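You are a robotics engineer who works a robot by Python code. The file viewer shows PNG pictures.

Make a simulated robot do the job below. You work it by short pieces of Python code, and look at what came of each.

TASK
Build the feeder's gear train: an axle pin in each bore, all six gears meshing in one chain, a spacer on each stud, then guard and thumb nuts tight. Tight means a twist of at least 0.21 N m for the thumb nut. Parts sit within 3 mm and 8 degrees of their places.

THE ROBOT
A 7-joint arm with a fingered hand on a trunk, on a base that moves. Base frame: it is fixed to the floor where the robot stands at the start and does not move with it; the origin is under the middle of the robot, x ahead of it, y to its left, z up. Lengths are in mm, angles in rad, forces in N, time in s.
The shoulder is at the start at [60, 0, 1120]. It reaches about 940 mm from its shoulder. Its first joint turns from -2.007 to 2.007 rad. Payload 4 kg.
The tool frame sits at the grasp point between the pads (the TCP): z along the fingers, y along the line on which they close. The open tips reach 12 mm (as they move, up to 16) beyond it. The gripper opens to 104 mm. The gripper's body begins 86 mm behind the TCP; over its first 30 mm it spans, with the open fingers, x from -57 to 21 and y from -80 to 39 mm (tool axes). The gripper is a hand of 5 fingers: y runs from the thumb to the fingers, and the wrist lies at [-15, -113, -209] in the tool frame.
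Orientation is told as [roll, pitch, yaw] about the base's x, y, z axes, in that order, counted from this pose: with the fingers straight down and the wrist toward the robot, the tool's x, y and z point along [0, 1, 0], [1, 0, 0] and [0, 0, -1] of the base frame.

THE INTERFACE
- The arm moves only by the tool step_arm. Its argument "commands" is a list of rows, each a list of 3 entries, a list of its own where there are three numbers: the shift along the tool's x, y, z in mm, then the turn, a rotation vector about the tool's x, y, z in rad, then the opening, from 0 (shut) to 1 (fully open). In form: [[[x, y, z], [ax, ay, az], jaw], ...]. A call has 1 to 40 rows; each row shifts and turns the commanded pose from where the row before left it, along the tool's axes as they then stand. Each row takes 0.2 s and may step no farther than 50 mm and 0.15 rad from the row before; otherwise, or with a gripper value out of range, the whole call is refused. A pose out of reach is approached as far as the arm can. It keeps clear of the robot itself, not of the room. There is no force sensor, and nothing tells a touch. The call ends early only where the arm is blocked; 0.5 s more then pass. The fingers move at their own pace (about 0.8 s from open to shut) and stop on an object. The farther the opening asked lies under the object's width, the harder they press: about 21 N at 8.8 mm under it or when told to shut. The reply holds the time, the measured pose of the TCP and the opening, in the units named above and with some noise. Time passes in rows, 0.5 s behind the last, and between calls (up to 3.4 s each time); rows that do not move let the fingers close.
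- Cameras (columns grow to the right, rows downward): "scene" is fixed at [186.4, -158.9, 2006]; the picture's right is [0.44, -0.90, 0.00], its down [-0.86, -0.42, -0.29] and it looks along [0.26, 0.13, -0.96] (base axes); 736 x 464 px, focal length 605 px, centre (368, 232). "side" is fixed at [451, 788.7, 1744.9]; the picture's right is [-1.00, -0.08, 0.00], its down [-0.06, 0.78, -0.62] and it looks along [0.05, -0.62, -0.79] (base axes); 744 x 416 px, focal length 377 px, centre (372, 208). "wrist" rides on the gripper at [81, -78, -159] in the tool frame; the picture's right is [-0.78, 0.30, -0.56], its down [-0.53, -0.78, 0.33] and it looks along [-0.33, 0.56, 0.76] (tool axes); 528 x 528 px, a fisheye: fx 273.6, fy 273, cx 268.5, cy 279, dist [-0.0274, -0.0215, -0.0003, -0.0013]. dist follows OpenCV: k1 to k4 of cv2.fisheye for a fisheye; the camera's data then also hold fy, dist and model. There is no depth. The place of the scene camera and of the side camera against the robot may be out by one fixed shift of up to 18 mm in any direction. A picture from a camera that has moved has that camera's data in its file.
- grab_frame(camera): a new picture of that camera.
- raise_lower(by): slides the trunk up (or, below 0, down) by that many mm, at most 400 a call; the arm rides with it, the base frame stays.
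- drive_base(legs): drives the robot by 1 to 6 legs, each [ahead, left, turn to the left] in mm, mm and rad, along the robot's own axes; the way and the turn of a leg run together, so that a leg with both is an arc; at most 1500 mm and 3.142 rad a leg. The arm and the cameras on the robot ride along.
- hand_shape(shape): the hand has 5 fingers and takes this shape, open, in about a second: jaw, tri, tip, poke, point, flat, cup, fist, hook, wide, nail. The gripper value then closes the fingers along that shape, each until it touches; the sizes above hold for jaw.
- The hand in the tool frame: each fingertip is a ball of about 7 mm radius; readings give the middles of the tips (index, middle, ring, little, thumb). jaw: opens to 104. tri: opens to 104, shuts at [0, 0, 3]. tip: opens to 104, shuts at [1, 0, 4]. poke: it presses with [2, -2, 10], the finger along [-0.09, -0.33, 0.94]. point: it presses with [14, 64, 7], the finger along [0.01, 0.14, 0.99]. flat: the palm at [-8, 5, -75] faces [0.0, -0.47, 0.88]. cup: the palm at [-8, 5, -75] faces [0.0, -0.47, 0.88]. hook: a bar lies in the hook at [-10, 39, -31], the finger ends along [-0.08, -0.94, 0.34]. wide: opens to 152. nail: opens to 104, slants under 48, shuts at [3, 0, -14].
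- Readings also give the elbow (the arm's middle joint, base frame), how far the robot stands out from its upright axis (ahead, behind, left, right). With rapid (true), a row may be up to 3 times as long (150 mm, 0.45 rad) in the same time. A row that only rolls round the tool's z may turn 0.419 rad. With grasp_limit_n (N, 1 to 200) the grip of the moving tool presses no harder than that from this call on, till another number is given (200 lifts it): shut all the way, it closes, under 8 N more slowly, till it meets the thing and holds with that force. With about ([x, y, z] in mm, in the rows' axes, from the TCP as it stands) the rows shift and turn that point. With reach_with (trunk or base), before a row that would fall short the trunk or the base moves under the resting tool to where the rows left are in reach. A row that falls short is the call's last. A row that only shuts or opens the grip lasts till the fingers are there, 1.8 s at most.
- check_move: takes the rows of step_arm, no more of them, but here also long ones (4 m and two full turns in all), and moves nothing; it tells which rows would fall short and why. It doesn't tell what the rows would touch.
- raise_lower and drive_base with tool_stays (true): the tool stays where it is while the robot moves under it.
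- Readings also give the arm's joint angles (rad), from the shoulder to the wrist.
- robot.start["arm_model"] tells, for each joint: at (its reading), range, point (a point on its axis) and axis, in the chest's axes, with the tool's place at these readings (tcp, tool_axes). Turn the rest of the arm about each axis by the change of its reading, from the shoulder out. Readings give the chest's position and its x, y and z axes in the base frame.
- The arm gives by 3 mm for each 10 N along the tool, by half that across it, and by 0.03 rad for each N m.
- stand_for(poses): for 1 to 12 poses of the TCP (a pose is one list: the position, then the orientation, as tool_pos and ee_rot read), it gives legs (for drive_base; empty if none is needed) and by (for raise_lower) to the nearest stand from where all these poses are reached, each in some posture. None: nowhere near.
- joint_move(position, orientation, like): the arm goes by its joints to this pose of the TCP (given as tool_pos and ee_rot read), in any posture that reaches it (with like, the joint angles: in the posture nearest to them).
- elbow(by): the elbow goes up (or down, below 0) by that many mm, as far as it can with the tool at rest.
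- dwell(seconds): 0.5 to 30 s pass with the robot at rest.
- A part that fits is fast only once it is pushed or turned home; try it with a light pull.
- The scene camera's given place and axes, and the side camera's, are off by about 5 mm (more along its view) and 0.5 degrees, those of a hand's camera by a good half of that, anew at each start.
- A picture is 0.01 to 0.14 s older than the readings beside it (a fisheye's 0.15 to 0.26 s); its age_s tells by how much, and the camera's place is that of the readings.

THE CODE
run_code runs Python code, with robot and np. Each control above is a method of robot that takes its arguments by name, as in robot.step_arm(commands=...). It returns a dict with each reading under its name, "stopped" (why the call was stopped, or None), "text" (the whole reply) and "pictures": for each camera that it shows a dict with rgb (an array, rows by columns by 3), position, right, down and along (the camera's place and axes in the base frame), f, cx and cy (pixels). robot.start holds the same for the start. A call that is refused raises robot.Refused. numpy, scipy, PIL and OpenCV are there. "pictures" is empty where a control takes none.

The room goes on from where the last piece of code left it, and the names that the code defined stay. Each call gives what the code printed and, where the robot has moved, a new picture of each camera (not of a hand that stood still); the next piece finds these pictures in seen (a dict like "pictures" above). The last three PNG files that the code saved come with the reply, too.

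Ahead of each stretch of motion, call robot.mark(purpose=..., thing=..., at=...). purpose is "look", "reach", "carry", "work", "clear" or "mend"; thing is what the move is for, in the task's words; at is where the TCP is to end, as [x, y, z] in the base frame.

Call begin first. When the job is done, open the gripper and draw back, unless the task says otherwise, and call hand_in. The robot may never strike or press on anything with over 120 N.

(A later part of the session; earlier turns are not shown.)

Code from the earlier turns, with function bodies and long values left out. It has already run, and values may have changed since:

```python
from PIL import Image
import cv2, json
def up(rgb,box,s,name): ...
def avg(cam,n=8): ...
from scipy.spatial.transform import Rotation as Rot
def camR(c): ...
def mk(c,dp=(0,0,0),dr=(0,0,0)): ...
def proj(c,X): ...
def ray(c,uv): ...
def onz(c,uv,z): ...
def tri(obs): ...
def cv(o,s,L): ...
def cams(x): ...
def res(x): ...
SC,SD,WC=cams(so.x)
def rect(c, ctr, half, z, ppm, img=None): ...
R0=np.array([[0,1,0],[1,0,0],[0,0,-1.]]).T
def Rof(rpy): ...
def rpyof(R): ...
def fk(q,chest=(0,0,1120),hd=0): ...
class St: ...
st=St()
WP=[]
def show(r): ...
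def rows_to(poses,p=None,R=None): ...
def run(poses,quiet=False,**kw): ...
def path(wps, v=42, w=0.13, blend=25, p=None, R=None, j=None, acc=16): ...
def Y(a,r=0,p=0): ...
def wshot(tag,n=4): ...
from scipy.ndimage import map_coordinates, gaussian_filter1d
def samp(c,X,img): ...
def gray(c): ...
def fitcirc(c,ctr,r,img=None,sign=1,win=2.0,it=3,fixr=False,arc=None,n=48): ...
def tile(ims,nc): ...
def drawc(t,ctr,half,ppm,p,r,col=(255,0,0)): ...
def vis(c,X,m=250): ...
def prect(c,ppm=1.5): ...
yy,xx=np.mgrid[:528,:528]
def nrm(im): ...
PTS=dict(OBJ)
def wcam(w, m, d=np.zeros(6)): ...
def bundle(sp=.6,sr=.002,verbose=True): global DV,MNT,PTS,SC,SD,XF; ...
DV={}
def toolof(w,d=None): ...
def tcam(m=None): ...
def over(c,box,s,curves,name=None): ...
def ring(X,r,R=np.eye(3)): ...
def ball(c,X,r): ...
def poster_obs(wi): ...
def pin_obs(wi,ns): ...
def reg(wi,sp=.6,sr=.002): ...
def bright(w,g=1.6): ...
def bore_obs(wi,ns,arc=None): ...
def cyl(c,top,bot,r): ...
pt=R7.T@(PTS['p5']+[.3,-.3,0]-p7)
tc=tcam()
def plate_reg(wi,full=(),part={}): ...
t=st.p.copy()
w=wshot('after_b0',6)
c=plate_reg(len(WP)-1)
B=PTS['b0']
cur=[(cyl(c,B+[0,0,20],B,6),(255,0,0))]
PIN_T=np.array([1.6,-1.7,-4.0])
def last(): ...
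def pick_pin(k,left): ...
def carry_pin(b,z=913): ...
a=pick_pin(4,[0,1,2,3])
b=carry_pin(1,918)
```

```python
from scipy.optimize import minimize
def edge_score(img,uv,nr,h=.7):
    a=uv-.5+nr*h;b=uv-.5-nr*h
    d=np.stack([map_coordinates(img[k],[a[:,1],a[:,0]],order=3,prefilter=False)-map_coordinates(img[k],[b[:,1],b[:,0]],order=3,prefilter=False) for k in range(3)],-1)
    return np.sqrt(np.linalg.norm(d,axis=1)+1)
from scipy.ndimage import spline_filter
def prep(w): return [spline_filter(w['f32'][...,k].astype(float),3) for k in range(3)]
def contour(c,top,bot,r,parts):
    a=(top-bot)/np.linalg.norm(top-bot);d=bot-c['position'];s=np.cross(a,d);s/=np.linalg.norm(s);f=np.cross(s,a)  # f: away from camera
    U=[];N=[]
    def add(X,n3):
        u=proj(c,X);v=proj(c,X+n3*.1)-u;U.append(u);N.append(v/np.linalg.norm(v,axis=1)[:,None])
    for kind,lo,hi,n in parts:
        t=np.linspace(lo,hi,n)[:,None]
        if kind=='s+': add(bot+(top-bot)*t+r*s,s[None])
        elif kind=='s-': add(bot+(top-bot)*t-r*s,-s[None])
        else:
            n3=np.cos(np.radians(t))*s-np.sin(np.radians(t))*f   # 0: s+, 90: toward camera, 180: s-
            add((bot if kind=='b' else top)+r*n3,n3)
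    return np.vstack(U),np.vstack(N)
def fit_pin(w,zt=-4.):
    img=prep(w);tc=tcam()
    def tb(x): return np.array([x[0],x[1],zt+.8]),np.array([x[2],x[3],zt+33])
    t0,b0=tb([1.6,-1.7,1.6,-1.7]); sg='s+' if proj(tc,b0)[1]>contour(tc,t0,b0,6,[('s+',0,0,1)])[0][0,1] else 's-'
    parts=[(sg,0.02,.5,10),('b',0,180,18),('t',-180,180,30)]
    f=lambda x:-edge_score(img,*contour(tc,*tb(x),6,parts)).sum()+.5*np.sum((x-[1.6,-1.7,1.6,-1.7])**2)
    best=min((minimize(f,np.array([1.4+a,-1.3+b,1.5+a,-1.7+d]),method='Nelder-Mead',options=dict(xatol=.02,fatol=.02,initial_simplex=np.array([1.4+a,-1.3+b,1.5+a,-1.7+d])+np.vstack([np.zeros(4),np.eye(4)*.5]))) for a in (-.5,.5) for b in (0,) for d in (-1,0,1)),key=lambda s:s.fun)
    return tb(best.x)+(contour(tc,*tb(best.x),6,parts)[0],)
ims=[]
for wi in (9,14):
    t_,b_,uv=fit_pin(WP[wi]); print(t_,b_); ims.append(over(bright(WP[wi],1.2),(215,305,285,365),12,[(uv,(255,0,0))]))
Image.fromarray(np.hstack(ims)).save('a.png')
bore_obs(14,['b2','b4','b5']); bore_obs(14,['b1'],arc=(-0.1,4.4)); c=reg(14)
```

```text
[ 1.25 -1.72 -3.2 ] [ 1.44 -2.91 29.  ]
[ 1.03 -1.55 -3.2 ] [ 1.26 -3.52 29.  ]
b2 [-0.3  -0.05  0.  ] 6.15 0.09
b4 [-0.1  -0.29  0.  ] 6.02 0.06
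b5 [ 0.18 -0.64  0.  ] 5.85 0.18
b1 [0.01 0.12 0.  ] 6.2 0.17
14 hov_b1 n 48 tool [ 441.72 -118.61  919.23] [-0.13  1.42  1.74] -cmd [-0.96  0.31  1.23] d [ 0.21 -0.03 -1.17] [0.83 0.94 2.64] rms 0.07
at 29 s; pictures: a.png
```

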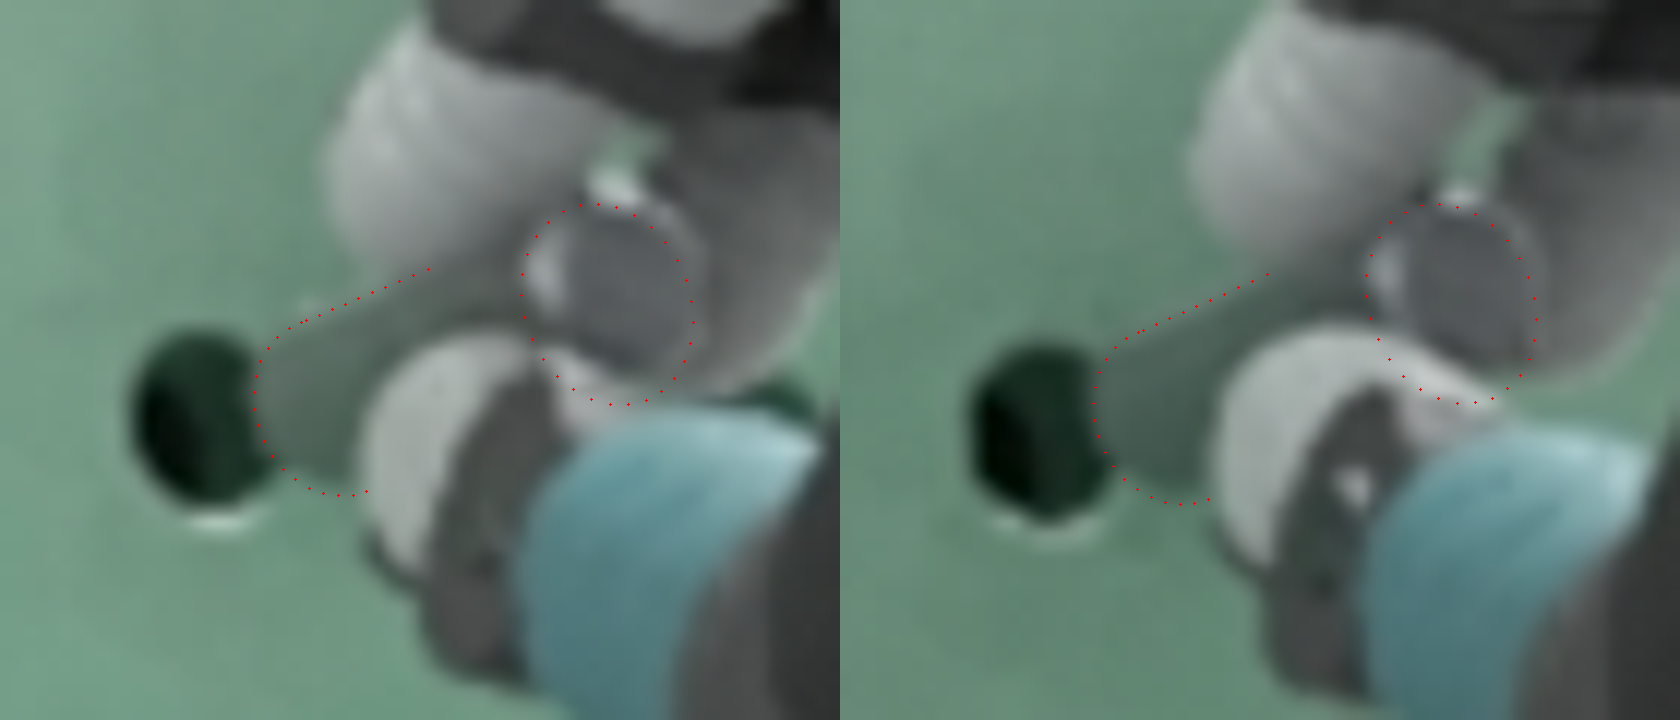

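```python
def align(wi,top,bot,target,gain=1.):
    # returns command pose that stands the held axis upright with its lower end at target
    p_,R_=toolof(WP[wi],DV[wi]); pc,Rc=WP[wi]['cmd']
    a=R_@(bot-top);a/=np.linalg.norm(a); rv=np.cross(a,[0,0,-1.])*gain
    Q=Rot.from_rotvec(rv).as_matrix(); Rn=Q@R_; pn=np.array(target)-Rn@bot
    return pc+(pn-p_),Q@Rc
B=PTS['b1']
t,Rn=align(14,np.array([1.0,-1.4,-4]),np.array([1.3,-3.2,30]),B,0.8); print(t,rpyof(Rn))
r=run(path([(t+[0,0,7],Rn,0),(t+[0,0,-5],Rn,0)],v=7,acc=5,blend=3),quiet=True)
w=wshot('in_b1',3); poster_obs(last()); c=reg(last()); a=over(bright(w,1.2),(225,305,285,365),9,[(proj(c,ring(B,6.2)),(255,255,0))])
robot.mark(purpose='work',thing='axle pin',at=[float(x) for x in t-[0,0,12]])
r=run(path([(t+[0,0,-16],Rn,0)],v=4,acc=4))
w=wshot('press_b1',3); poster_obs(last()); c=reg(last()); b=over(bright(w,1.2),(225,305,285,365),9,[(proj(c,ring(B,6.2)),(255,255,0)),(proj(c,ring(B+[0,0,21],6)),(255,0,0))])
r=run(path([(t+[0,0,-8],Rn,0)],v=4,acc=4))
w=wshot('pull_b1',3); poster_obs(last()); c=reg(last()); d=over(bright(w,1.2),(225,305,285,365),9,[(proj(c,ring(B,6.2)),(255,255,0)),(proj(c,ring(B+[0,0,21],6)),(255,0,0))])
Image.fromarray(np.hstack([a,b,d])).save('a.png')
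```

```text
[ 442.19 -118.11  900.75] [-0.01 -0.04  0.  ]
15 in_b1 n 45 tool [ 440.42 -117.37  897.19] [ -6.34 -38.64   1.14] -cmd [-1.77  0.74  1.44] d [0.16 0.24 0.14] [ 0.46 -1.4   0.66] rms 0.05
t 31.2 pos [440.8, -116.9, 888.2] rot [-0.007, -0.042, 0.0] w 8.3 stop None | cmd [ 442.19 -118.11  884.75] [-0.007, -0.043, 0.0]
   tips [[8.1, 8.4, 2.4], [-10.4, 10.5, 2.4], [-25.3, -3.9, -66.6], [-36.5, -4.9, -70.7], [0.4, -8.2, 1.9]] q [0.382, 0.522, -0.101, 2.286, 2.3, 0.447, -2.698] chest [0.9, 0.9, 1120.4]
16 press_b1 n 45 tool [ 440.65 -118.07  888.64] [ -7.11 -42.69   2.37] -cmd [-1.53  0.04  3.89] d [0.47 0.36 0.19] [-0.45 -0.34  2.11] rms 0.06
t 32.1 pos [440.3, -118.4, 893.2] rot [-0.007, -0.042, 0.0] w 8.3 stop None | cmd [ 442.19 -118.11  892.75] [-0.007, -0.043, 0.0]
   tips [[8.1, 8.4, 2.4], [-8.5, 9.5, 3.2], [-25.3, -3.9, -66.6], [-36.5, -4.9, -70.7], [0.4, -8.2, 1.9]] q [0.387, 0.504, -0.096, 2.288, 2.281, 0.435, -2.679] chest [0.4, -0.4, 1120.2]
17 pull_b1 n 35 tool [ 440.15 -118.16  892.34] [ -7.05 -38.54   2.83] -cmd [-2.03 -0.05 -0.41] d [ 0.48  0.02 -0.86] [-0.39  2.82  2.51] rms 0.06
at 32 s; pictures: scene, wrist, side, a.png
```

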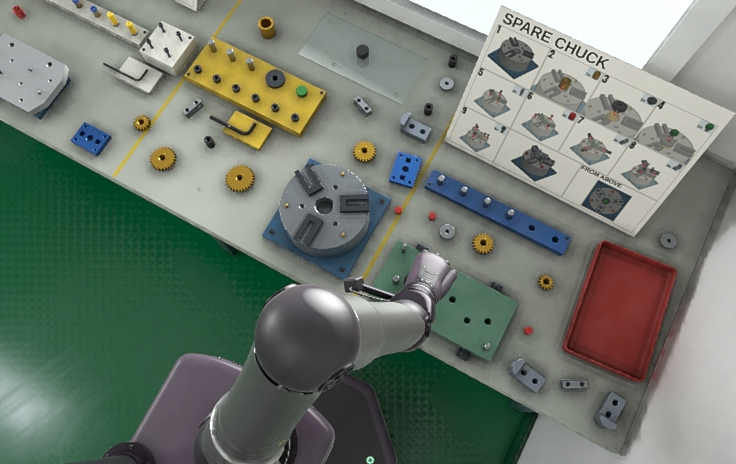

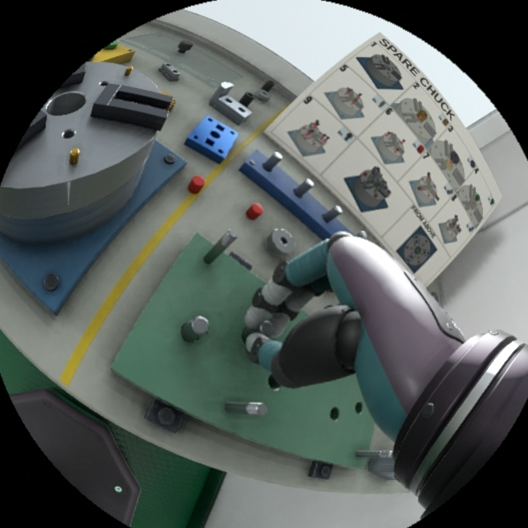

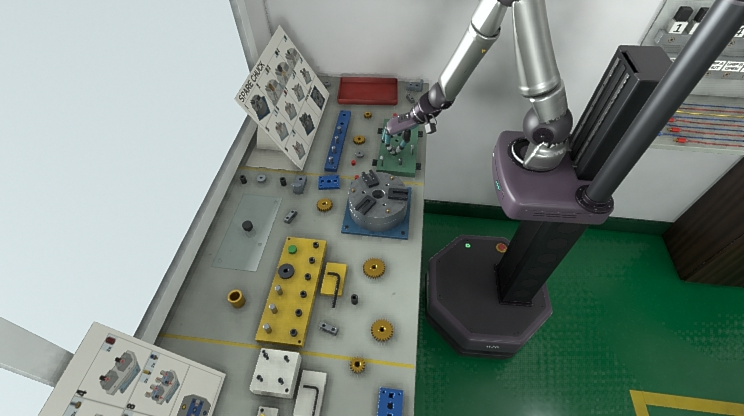

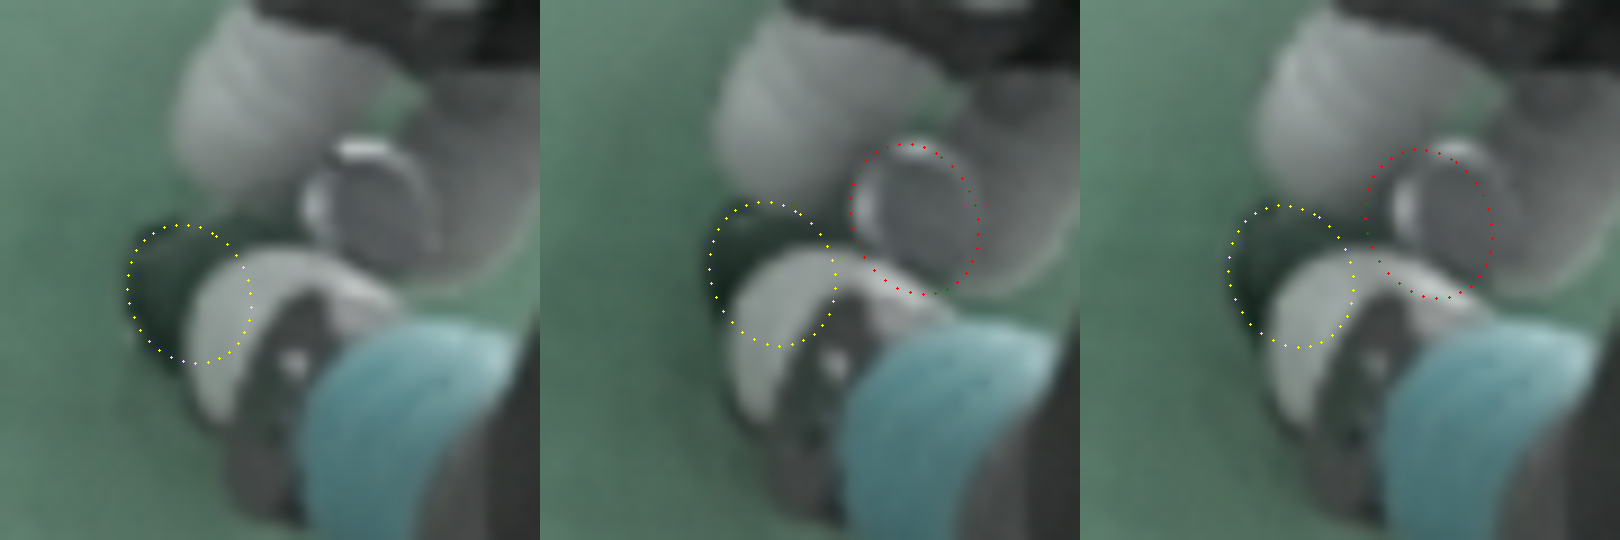

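```python
def enh(w,lo,hi,ch=1):
    q=dict(w); g=np.clip((w['f32'][...,ch]-lo)/(hi-lo),0,1)*255; q['rgb']=np.repeat(g[...,None],3,2).astype(np.uint8); return q
ims=[]
for wi,n in [(14,'b1'),(14,'b2'),(9,'b0'),(2,'b3'),(2,'b4'),(2,'b5'),(1,'b0'),(1,'b5')]:
    c=wcam(WP[wi],MNT,DV[wi]); B=PTS[n]; u=proj(c,B).astype(int); box=(u[0]-13,u[1]-13,u[0]+13,u[1]+13)
    ims.append(over(enh(WP[wi],0,60),box,15,[(proj(c,ring(B,6.2)),(255,255,0)),(proj(c,ring(B-[0,0,12],6.2)),(255,0,0)),(proj(c,ring(B-[0,0,16],6.2)),(0,255,255))]))
Image.fromarray(tile(ims,4)).save('a.png')
ims=[]
for c,n in [(wcam(WP[i],MNT,DV[i]),'sp0') for i in (1,2,3,14)]+[(SD,'sp0'),(SC,'sp0'),(SC,'sp1'),(SC,'sp2')]:
    B=PTS[n]; u=proj(c,B-[0,0,12]).astype(int); box=(u[0]-15,u[1]-15,u[0]+15,u[1]+15)
    ims.append(over(c,box,13,[(cyl(c,B,B-[0,0,24],8),(255,0,0))]))
Image.fromarray(tile(ims,4)).save('b.png')
ims=[]
for wi,n in [(14,'s1'),(14,'s0'),(17,'s1'),(12,'s1')]:
    c=wcam(WP[wi],MNT,DV[wi]); B=PTS[n]; u=proj(c,B-[0,0,18]).astype(int); box=(u[0]-28,u[1]-28,u[0]+28,u[1]+28)
    ims.append(over(c,box,14,[(proj(c,ring(B,4)),(255,0,0)),(proj(c,ring([B[0],B[1],871.9],4)),(255,0,0))]))
Image.fromarray(tile(ims,2)).save('c.png')
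print([(n,PTS[n]) for n in ['sp0','sp1','sp2','s0','s1','s2','n0','n1','n2','gM1','gS1','gh0','gh1','gh2']])
```

```text
[('sp0', array([782.09,  24.34, 874.05])), ('sp1', array([909.11,  25.83, 873.74])), ('sp2', array([515.45, 400.07, 873.84])), ('s0', array([478.79, -61.44, 909.67])), ('s1', array([ 383.77, -119.89,  909.68])), ('s2', array([ 376.26, -272.37,  909.68])), ('n0', array([ 554.89, -120.02,  864.92])), ('n1', array([854.54,  15.18, 863.3 ])), ('n2', array([ 727.  , -513.91,  864.96])), ('gM1', array([ 564.5 , -193.3 ,  863.18])), ('gS1', array([ 545.94, -330.62,  863.97])), ('gh0', array([891.52, 313.04, 852.03])), ('gh1', array([796.18, 254.63, 854.82])), ('gh2', array([789.08, 100.84, 853.75]))]
at 32 s; pictures: a.png, b.png, c.png
```

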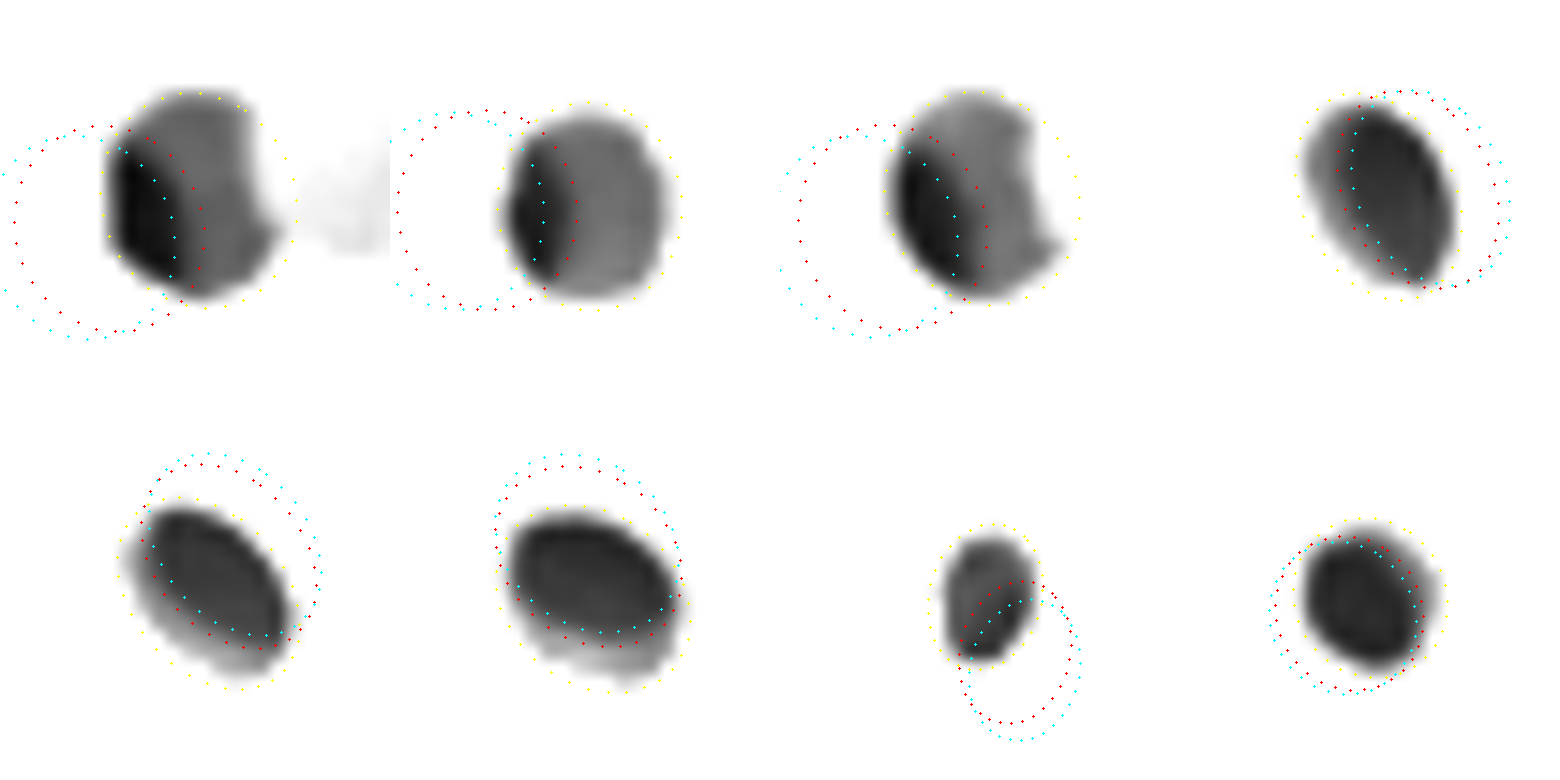

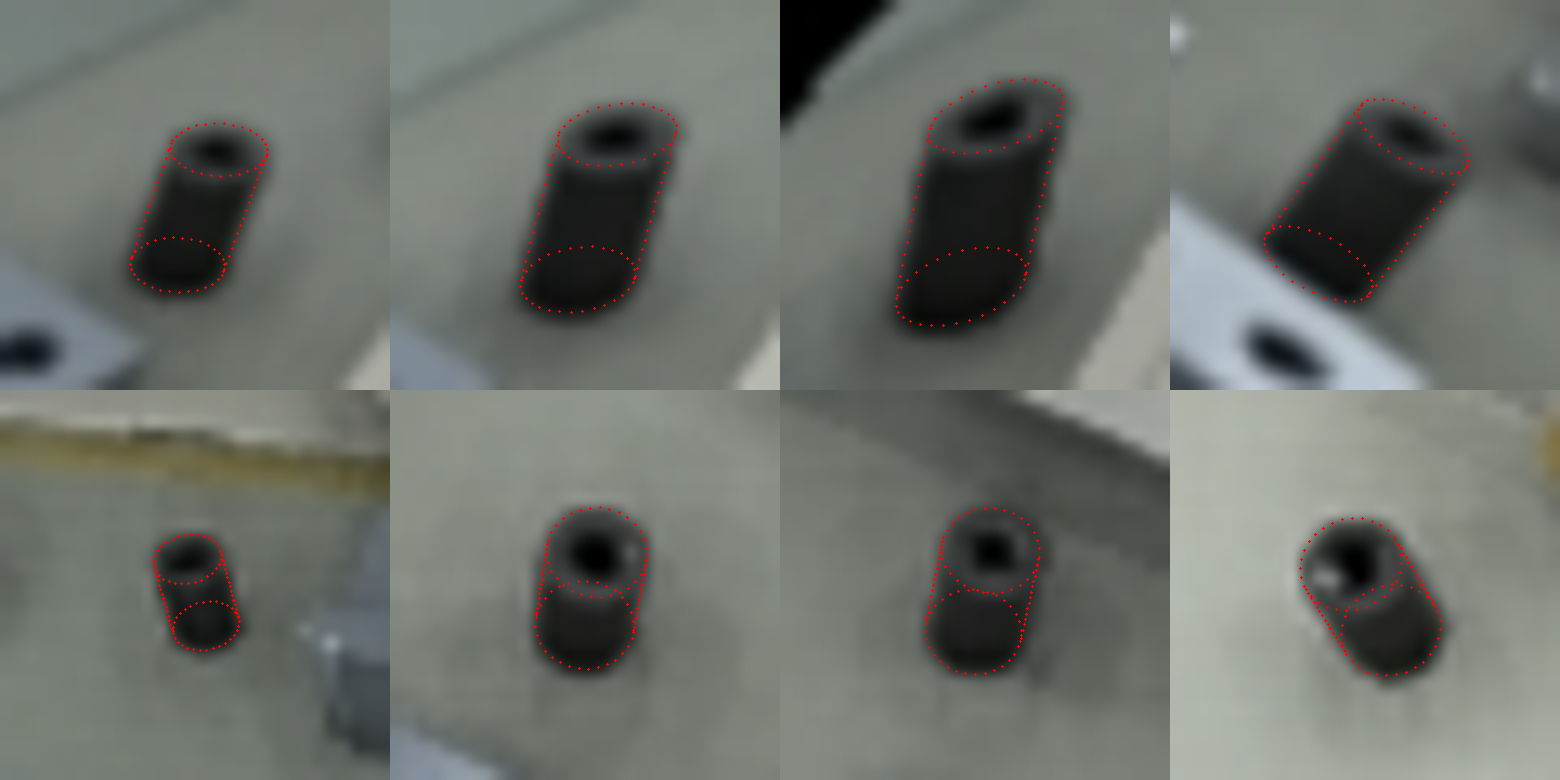

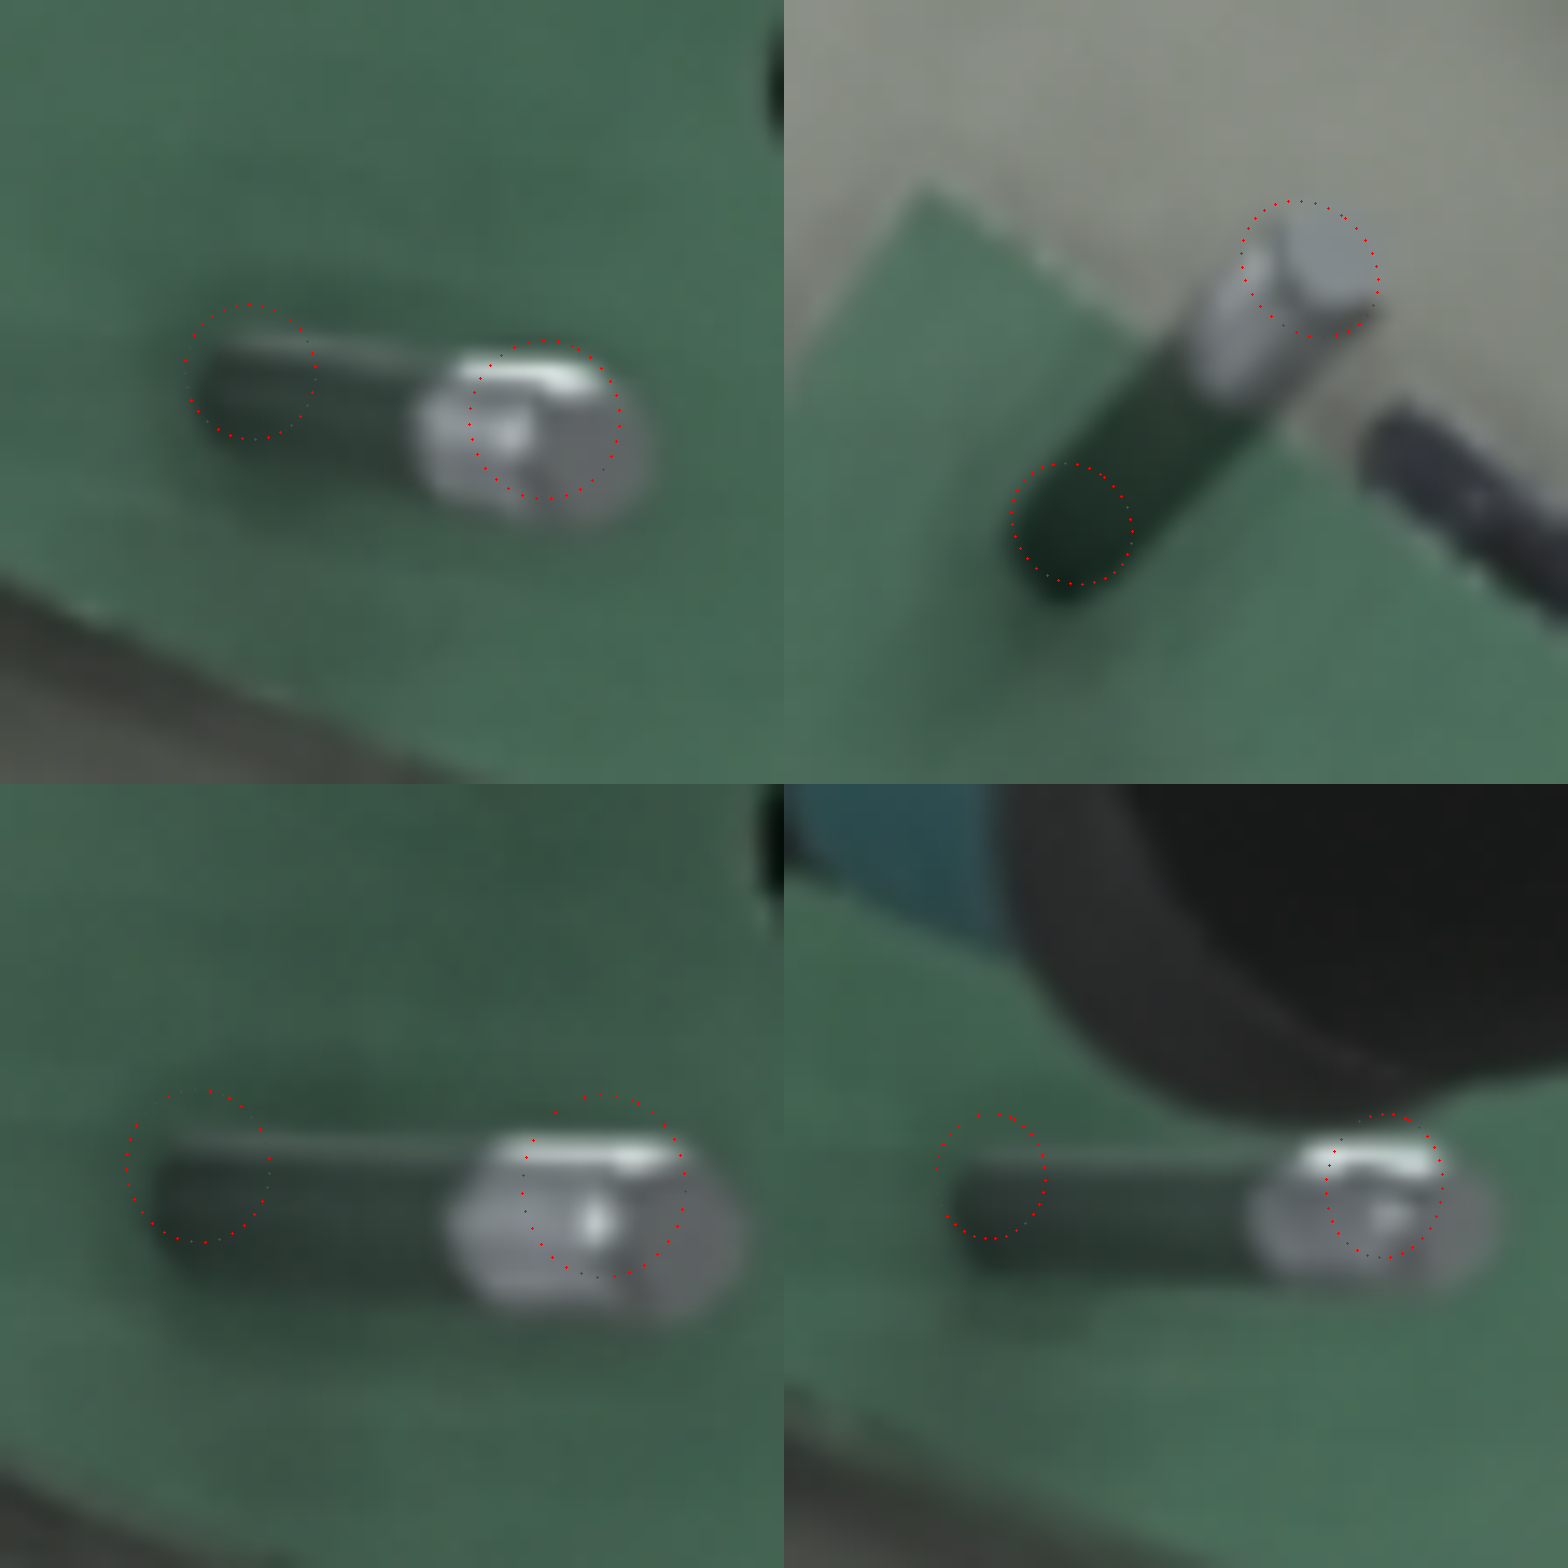

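```python
robot.mark(purpose='work',thing='axle pin',at=[460,-119,900])
B=PTS['b1']; p=st.p.copy()
q=np.array([B[0]+19.7+1.7,B[1]-2.2-.4,0])
ps=[(p-[0,0,3.5],st.R,0),(p-[0,0,6],st.R,0),(p-[0,0,6],st.R,.17),(p-[0,0,5],st.R,.17)]
ps+=path([(p+[0,0,19],Y(0),.17),(q+[0,0,913],Y(0),.17),(q+[0,0,904],Y(0),.17)],p=p-[0,0,5],j=.17,v=12,acc=8,blend=4)
ps+=[(q+[0,0,z],Y(0),.17) for z in (900,896,893,891,891)]
r=run(ps)
w=wshot('thumb_b1',3); poster_obs(last()); c=reg(last()); a=over(bright(w,1.2),(205,305,285,385),9,[(cyl(c,B+[0,0,21],B,6),(255,0,0))])
r=run(path([(q+[4,0,924],Y(0),.17)],v=14,acc=8))
w=wshot('after_b1',5); poster_obs(last()); c=reg(last()); b=over(bright(w,1.2),(160,315,260,395),9,[(cyl(c,X+[0,0,21],X,6),(255,0,0)) for X in (B,PTS['b0'])])
Image.fromarray(np.hstack([a,b])).save('a.png')
```

```text
t 35.8 pos [457.8, -119.4, 906.0] rot [-0.003, 0.002, 0.0] w 19.2 stop None | cmd [ 460.68 -119.32  891.  ] [0.0, 0.0, 0.0]
   tips [[9.3, 15.1, 3.6], [-9.3, 16.3, 4.1], [-25.2, -7.3, -55.8], [-36.3, -8.5, -62.0], [0.2, -16.0, 2.5]] q [0.431, 0.489, -0.005, 2.201, 2.075, 0.291, -2.452] chest [-2.4, 0.2, 1119.8]
18 thumb_b1 n 45 tool [ 458.6  -118.89  905.32] [-3.71  3.91  1.84] -cmd [-2.08  0.43 14.32] d [ 0.67 -0.24 -0.38] [ 0.02 -0.15  1.31] rms 0.06
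t 37.2 pos [461.7, -118.8, 925.6] rot [0.003, 0.0, 0.002] w 17.3 stop None | cmd [ 464.68 -119.32  924.  ] [0.0, 0.0, 0.0]
   tips [[9.3, 15.1, 3.6], [-9.3, 16.3, 4.1], [-25.2, -7.3, -55.8], [-36.3, -8.5, -62.0], [-0.6, -17.0, 2.8]] q [0.541, 0.428, 0.115, 2.199, 1.895, 0.232, -2.288] chest [0.2, -0.8, 1120.3]
19 after_b1 n 45 tool [ 463.13 -118.98  924.51] [0.12 0.29 1.29] -cmd [-1.56  0.33  0.51] d [-0.03  0.1  -0.26] [0.5  0.6  1.29] rms 0.05
at 37 s; pictures: scene, wrist, side, a.png
```

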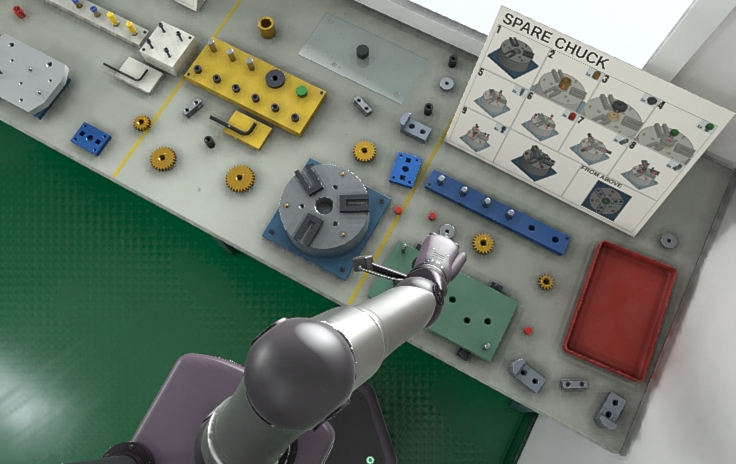

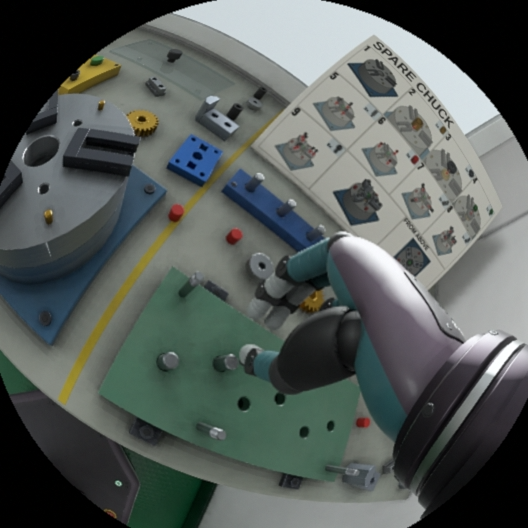

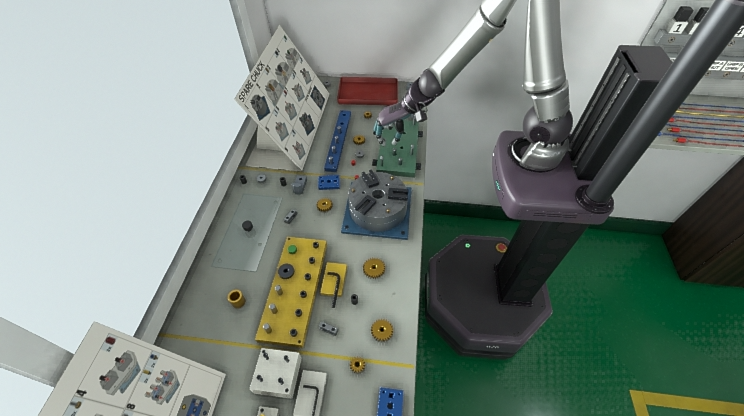

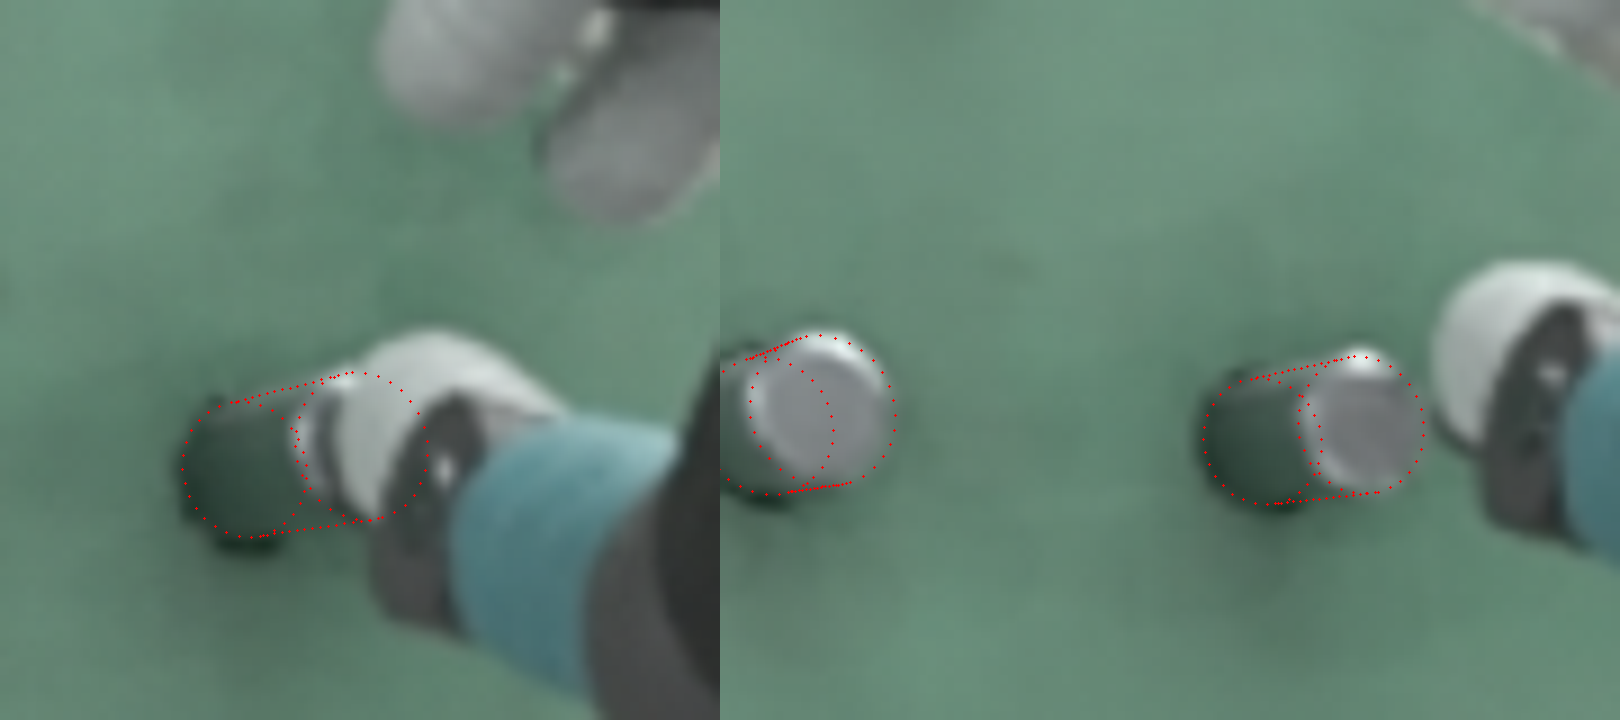

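```python
def hover_meas(b,free):
    wi=last(); w=WP[wi]
    c=wcam(w,MNT,DV[wi])
    bore_obs(wi,['b%d'%b],arc=(-0.1,4.4))
    for n in free:
        u=proj(c,PTS[n])
        if HM2[int(u[1]),int(u[0])]: bore_obs(wi,[n])
    c=reg(wi)
    t_,b_,uv=fit_pin(w); print('pin',t_,b_)
    im=over(bright(w,1.2),(215,305,285,365),10,[(uv,(255,0,0)),(proj(c,ring(PTS['b%d'%b],6.2)),(255,255,0))])
    return np.array([t_[0],t_[1]+.2,-4]),np.array([b_[0],b_[1]+.3,30]),im
HM2=np.ones((528,528),np.uint8)
cv2.fillPoly(HM2,[np.array([(335,222),(375,235),(470,320),(528,320),(528,528),(390,528),(385,440),(345,385),(280,398),(235,362),(232,310),(270,258)])],0); HM2[np.hypot(xx-268,yy-279)>268]=0
def insert_pin(b,top,bot):
    B=PTS['b%d'%b]; t,Rn=align(last(),top,bot,B,0.8); print('aim',t,rpyof(Rn)*1000)
    ps=path([(t+[0,0,7],Rn,0),(t+[0,0,-3],Rn,0)],v=7,acc=5,blend=3)+[(t+[0,0,z],Rn,0) for z in (-7,-11,-14.5)]
    r=run(ps)
    w=wshot('press_b%d'%b,3); poster_obs(last()); c=reg(last())
    p_,R_=toolof(w,DV[last()]); print('pin top over plate',(p_+R_@top)[2]-B[2])
    return over(bright(w,1.2),(215,305,285,365),10,[(proj(c,ring(B,6.2)),(255,255,0)),(proj(c,ring(B+[0,0,21],6)),(255,0,0))])
def release_pin():
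    p=st.p.copy(); robot.mark(purpose='clear',thing='axle pin',at=[float(p[0]),float(p[1]),915.])
    run([(p+[0,0,1],st.R,.17),(p+[0,0,3],st.R,.17),(p+[0,0,12],st.R,.17),(p+[0,0,28],Y(0),.17)],quiet=True)
a=pick_pin(3,[0,1,2]); carry_pin(2,917); top,bot,b=hover_meas(2,['b3','b4','b5'])
Image.fromarray(a).save('a.png');Image.fromarray(b).save('b.png')
```

```text
20 pre_p3 n 37 tool [ 636.27 -218.12  886.15] [1.03 2.2  2.19] -cmd [-1.98  0.01  0.62] d [-0.06 -0.25 -0.39] [-0.36  0.53  1.38] rms 0.08
err [ 0.47  0.4  -1.13]
t 41.3 pos [637.0, -217.1, 887.0] rot [0.003, 0.0, 0.002] w 9.1 stop None | cmd [ 638.72 -217.72  885.53] [0.0, 0.0, 0.0]
   tips [[8.6, 9.2, 2.7], [-9.1, 11.8, 2.6], [-24.2, -6.0, -62.8], [-36.4, -7.5, -68.8], [0.4, -7.1, 1.3]] q [0.429, 0.876, -0.056, 1.482, 1.058, 0.36, -1.386] chest [2.7, -0.6, 1120.4]
t 44.5 pos [416.7, -151.8, 918.2] rot [0.001, 0.0, 0.002] w 7.5 stop None | cmd [ 419.43 -152.56  917.  ] [0.0, 0.0, 0.0]
   tips [[9.3, 8.9, 3.0], [-9.1, 11.8, 2.6], [-24.9, -5.8, -64.8], [-37.9, -5.8, -69.8], [0.4, -7.1, 1.3]] q [0.702, 0.408, 0.105, 2.272, 1.827, 0.326, -2.37] chest [0.1, 0.9, 1119.7]
21 hov_b2 n 33 tool [ 417.14 -152.97  918.73] [ 0.51 -0.21  4.51] -cmd [-2.29 -0.41  1.73] d [ 0.64  0.6  -0.04] [ 2.52 -0.43  3.67] rms 0.05
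err by poster [  0.59   1.   -16.87]
b2 [-0.37 -0.94  0.  ] 6.2 0.2
21 hov_b2 n 34 tool [ 417.51 -152.19  918.52] [-0.06 -0.54  2.28] -cmd [-1.92  0.37  1.52] d [ 1.14  1.64 -0.32] [ 1.95 -0.76  1.44] rms 0.05
pin [ 1.71 -0.96 -3.2 ] [ 1.47 -3.63 29.  ]
at 44 s; pictures: scene, wrist, side, a.png, b.png
```

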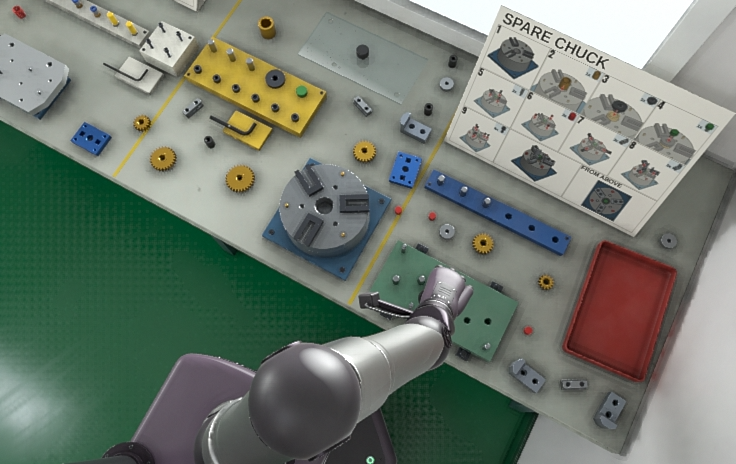

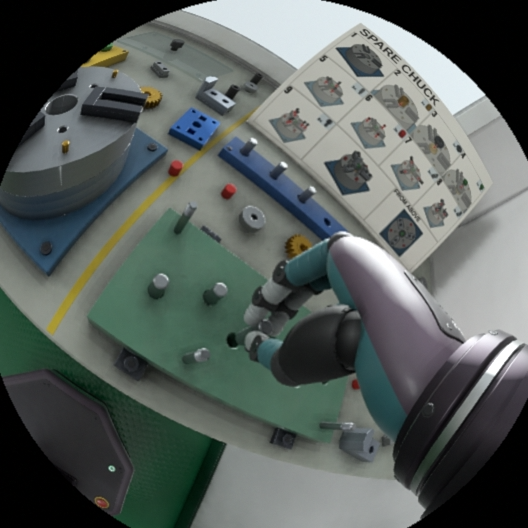

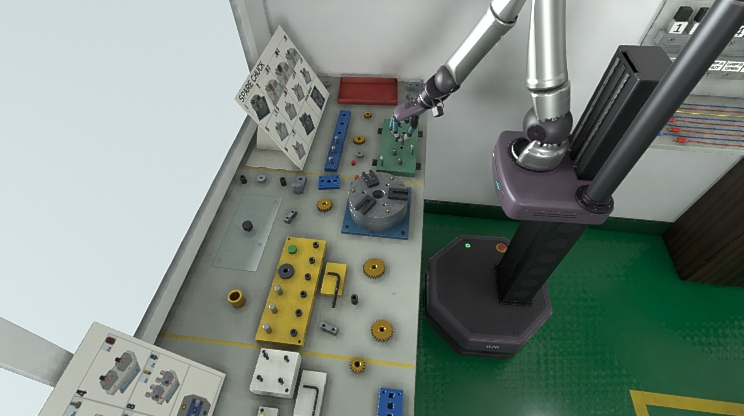

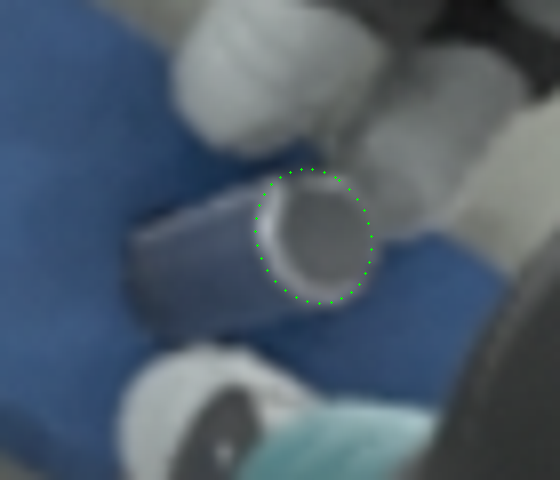

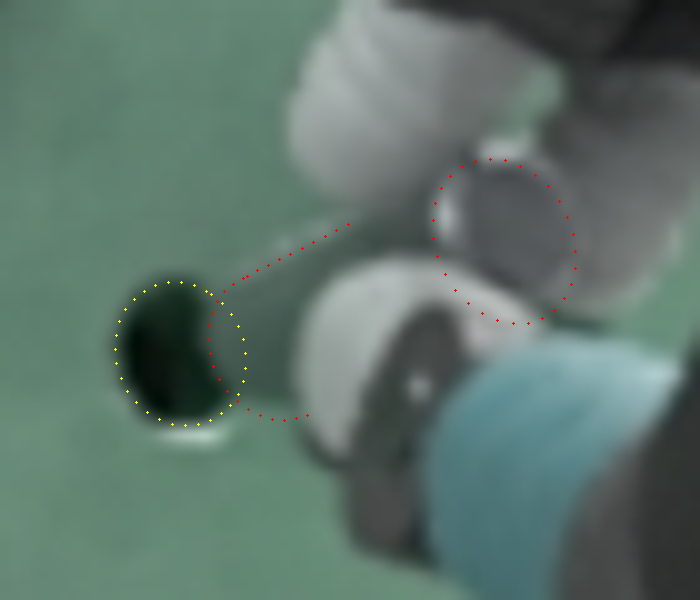

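```python
a=insert_pin(2,np.array([1.6,-.7,-4]),np.array([1.5,-3.0,30])); Image.fromarray(a).save('a.png')
```

```text
aim [ 419.33 -152.3   900.46] [  2.52 -53.56  -0.07]
t 46.2 pos [415.9, -151.4, 889.6] rot [-0.003, -0.052, 0.002] w 7.6 stop None | cmd [ 419.33 -152.3   885.96] [0.003, -0.054, -0.0]
   tips [[9.3, 8.9, 3.0], [-8.6, 10.3, 3.1], [-24.9, -5.8, -64.8], [-37.9, -5.8, -69.8], [0.4, -7.1, 1.3]] q [0.627, 0.518, 0.002, 2.297, 2.155, 0.468, -2.716] chest [0.8, -0.2, 1119.3]
22 press_b2 n 45 tool [ 417.22 -152.22  889.16] [ -1.54 -52.15   2.41] -cmd [-2.11  0.07  3.21] d [0.65 0.11 0.06] [ 1.56 -0.47  2.21] rms 0.05
pin top over plate 21.253433334700958
at 46 s; pictures: scene, wrist, side, a.png
```

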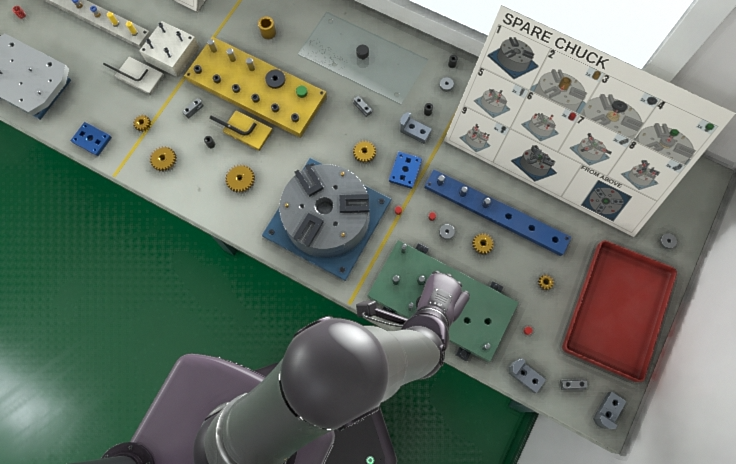

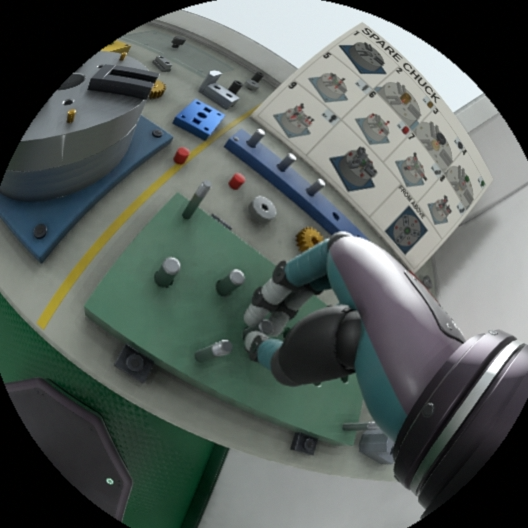

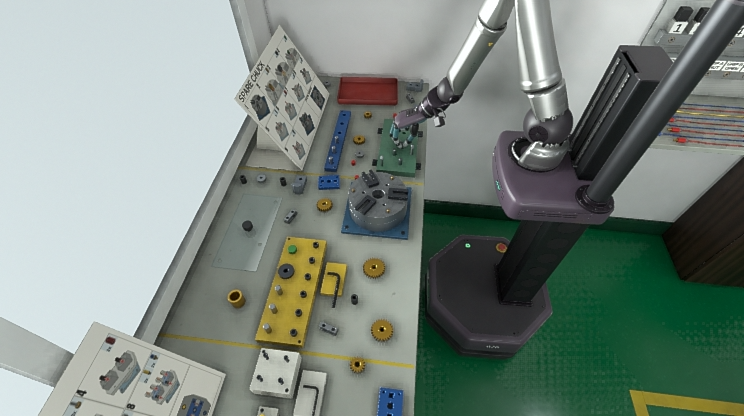

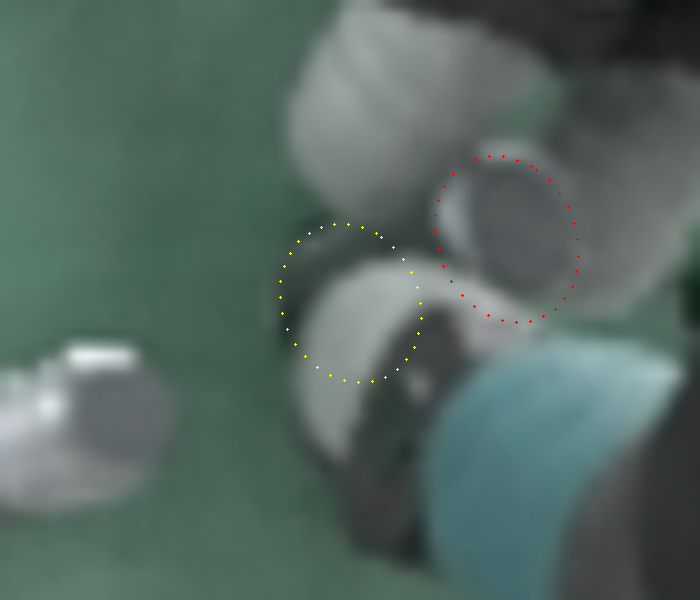

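```python
release_pin()
PIN_T=np.array([1.6,-1.0,-4.0])
a=pick_pin(2,[0,1]); carry_pin(3,917); top,bot,b=hover_meas(3,['b4','b5'])
Image.fromarray(a).save('a.png');Image.fromarray(b).save('b.png')
```

```text
23 pre_p2 n 34 tool [ 638.34 -168.29  885.91] [-1.53  3.02  3.8 ] -cmd [-1.34 -0.2   0.39] d [-0.29 -0.45  0.42] [-0.28 -0.19  0.81] rms 0.06
err [-0.17  0.6  -0.89]
t 52.3 pos [636.2, -167.9, 886.1] rot [0.001, 0.003, 0.004] w 11.1 stop None | cmd [ 639.51 -167.49  885.52] [0.0, 0.0, 0.0]
   tips [[8.8, 9.6, 2.9], [-9.2, 11.9, 2.8], [-25.4, -6.4, -63.3], [-37.2, -4.8, -68.8], [1.2, -7.8, 1.6]] q [0.358, 0.838, -0.026, 1.56, 1.077, 0.272, -1.356] chest [1.7, 0.3, 1119.7]
t 55.5 pos [432.7, -185.7, 917.9] rot [0.001, 0.003, 0.004] w 7.0 stop None | cmd [ 436.19 -186.46  917.  ] [0.0, 0.0, 0.0]
   tips [[7.4, 9.5, 3.9], [-9.3, 10.4, 3.3], [-25.2, -4.8, -64.8], [-37.7, -5.6, -71.0], [0.4, -8.7, 2.6]] q [0.757, 0.466, 0.112, 2.166, 1.611, 0.333, -2.196] chest [0.2, -0.8, 1120.4]
24 hov_b3 n 45 tool [ 433.72 -186.08  918.64] [-0.52  3.57  4.78] -cmd [-2.47  0.38  1.64] d [ 0.5   0.33 -0.02] [-0.09 -1.01  1.76] rms 0.05
err by poster [  0.88   0.24 -16.78]
b3 [-0.08 -0.53  0.  ] 6.2 0.19
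24 hov_b3 n 46 tool [ 433.86 -185.71  918.48] [-0.74  3.2   3.76] -cmd [-2.33  0.75  1.48] d [ 0.66  0.82 -0.23] [-0.3  -1.38  0.73] rms 0.05
pin [ 1.73 -0.16 -3.2 ] [ 1.74 -3.47 29.  ]
at 56 s; pictures: scene, wrist, side, a.png, b.png
```

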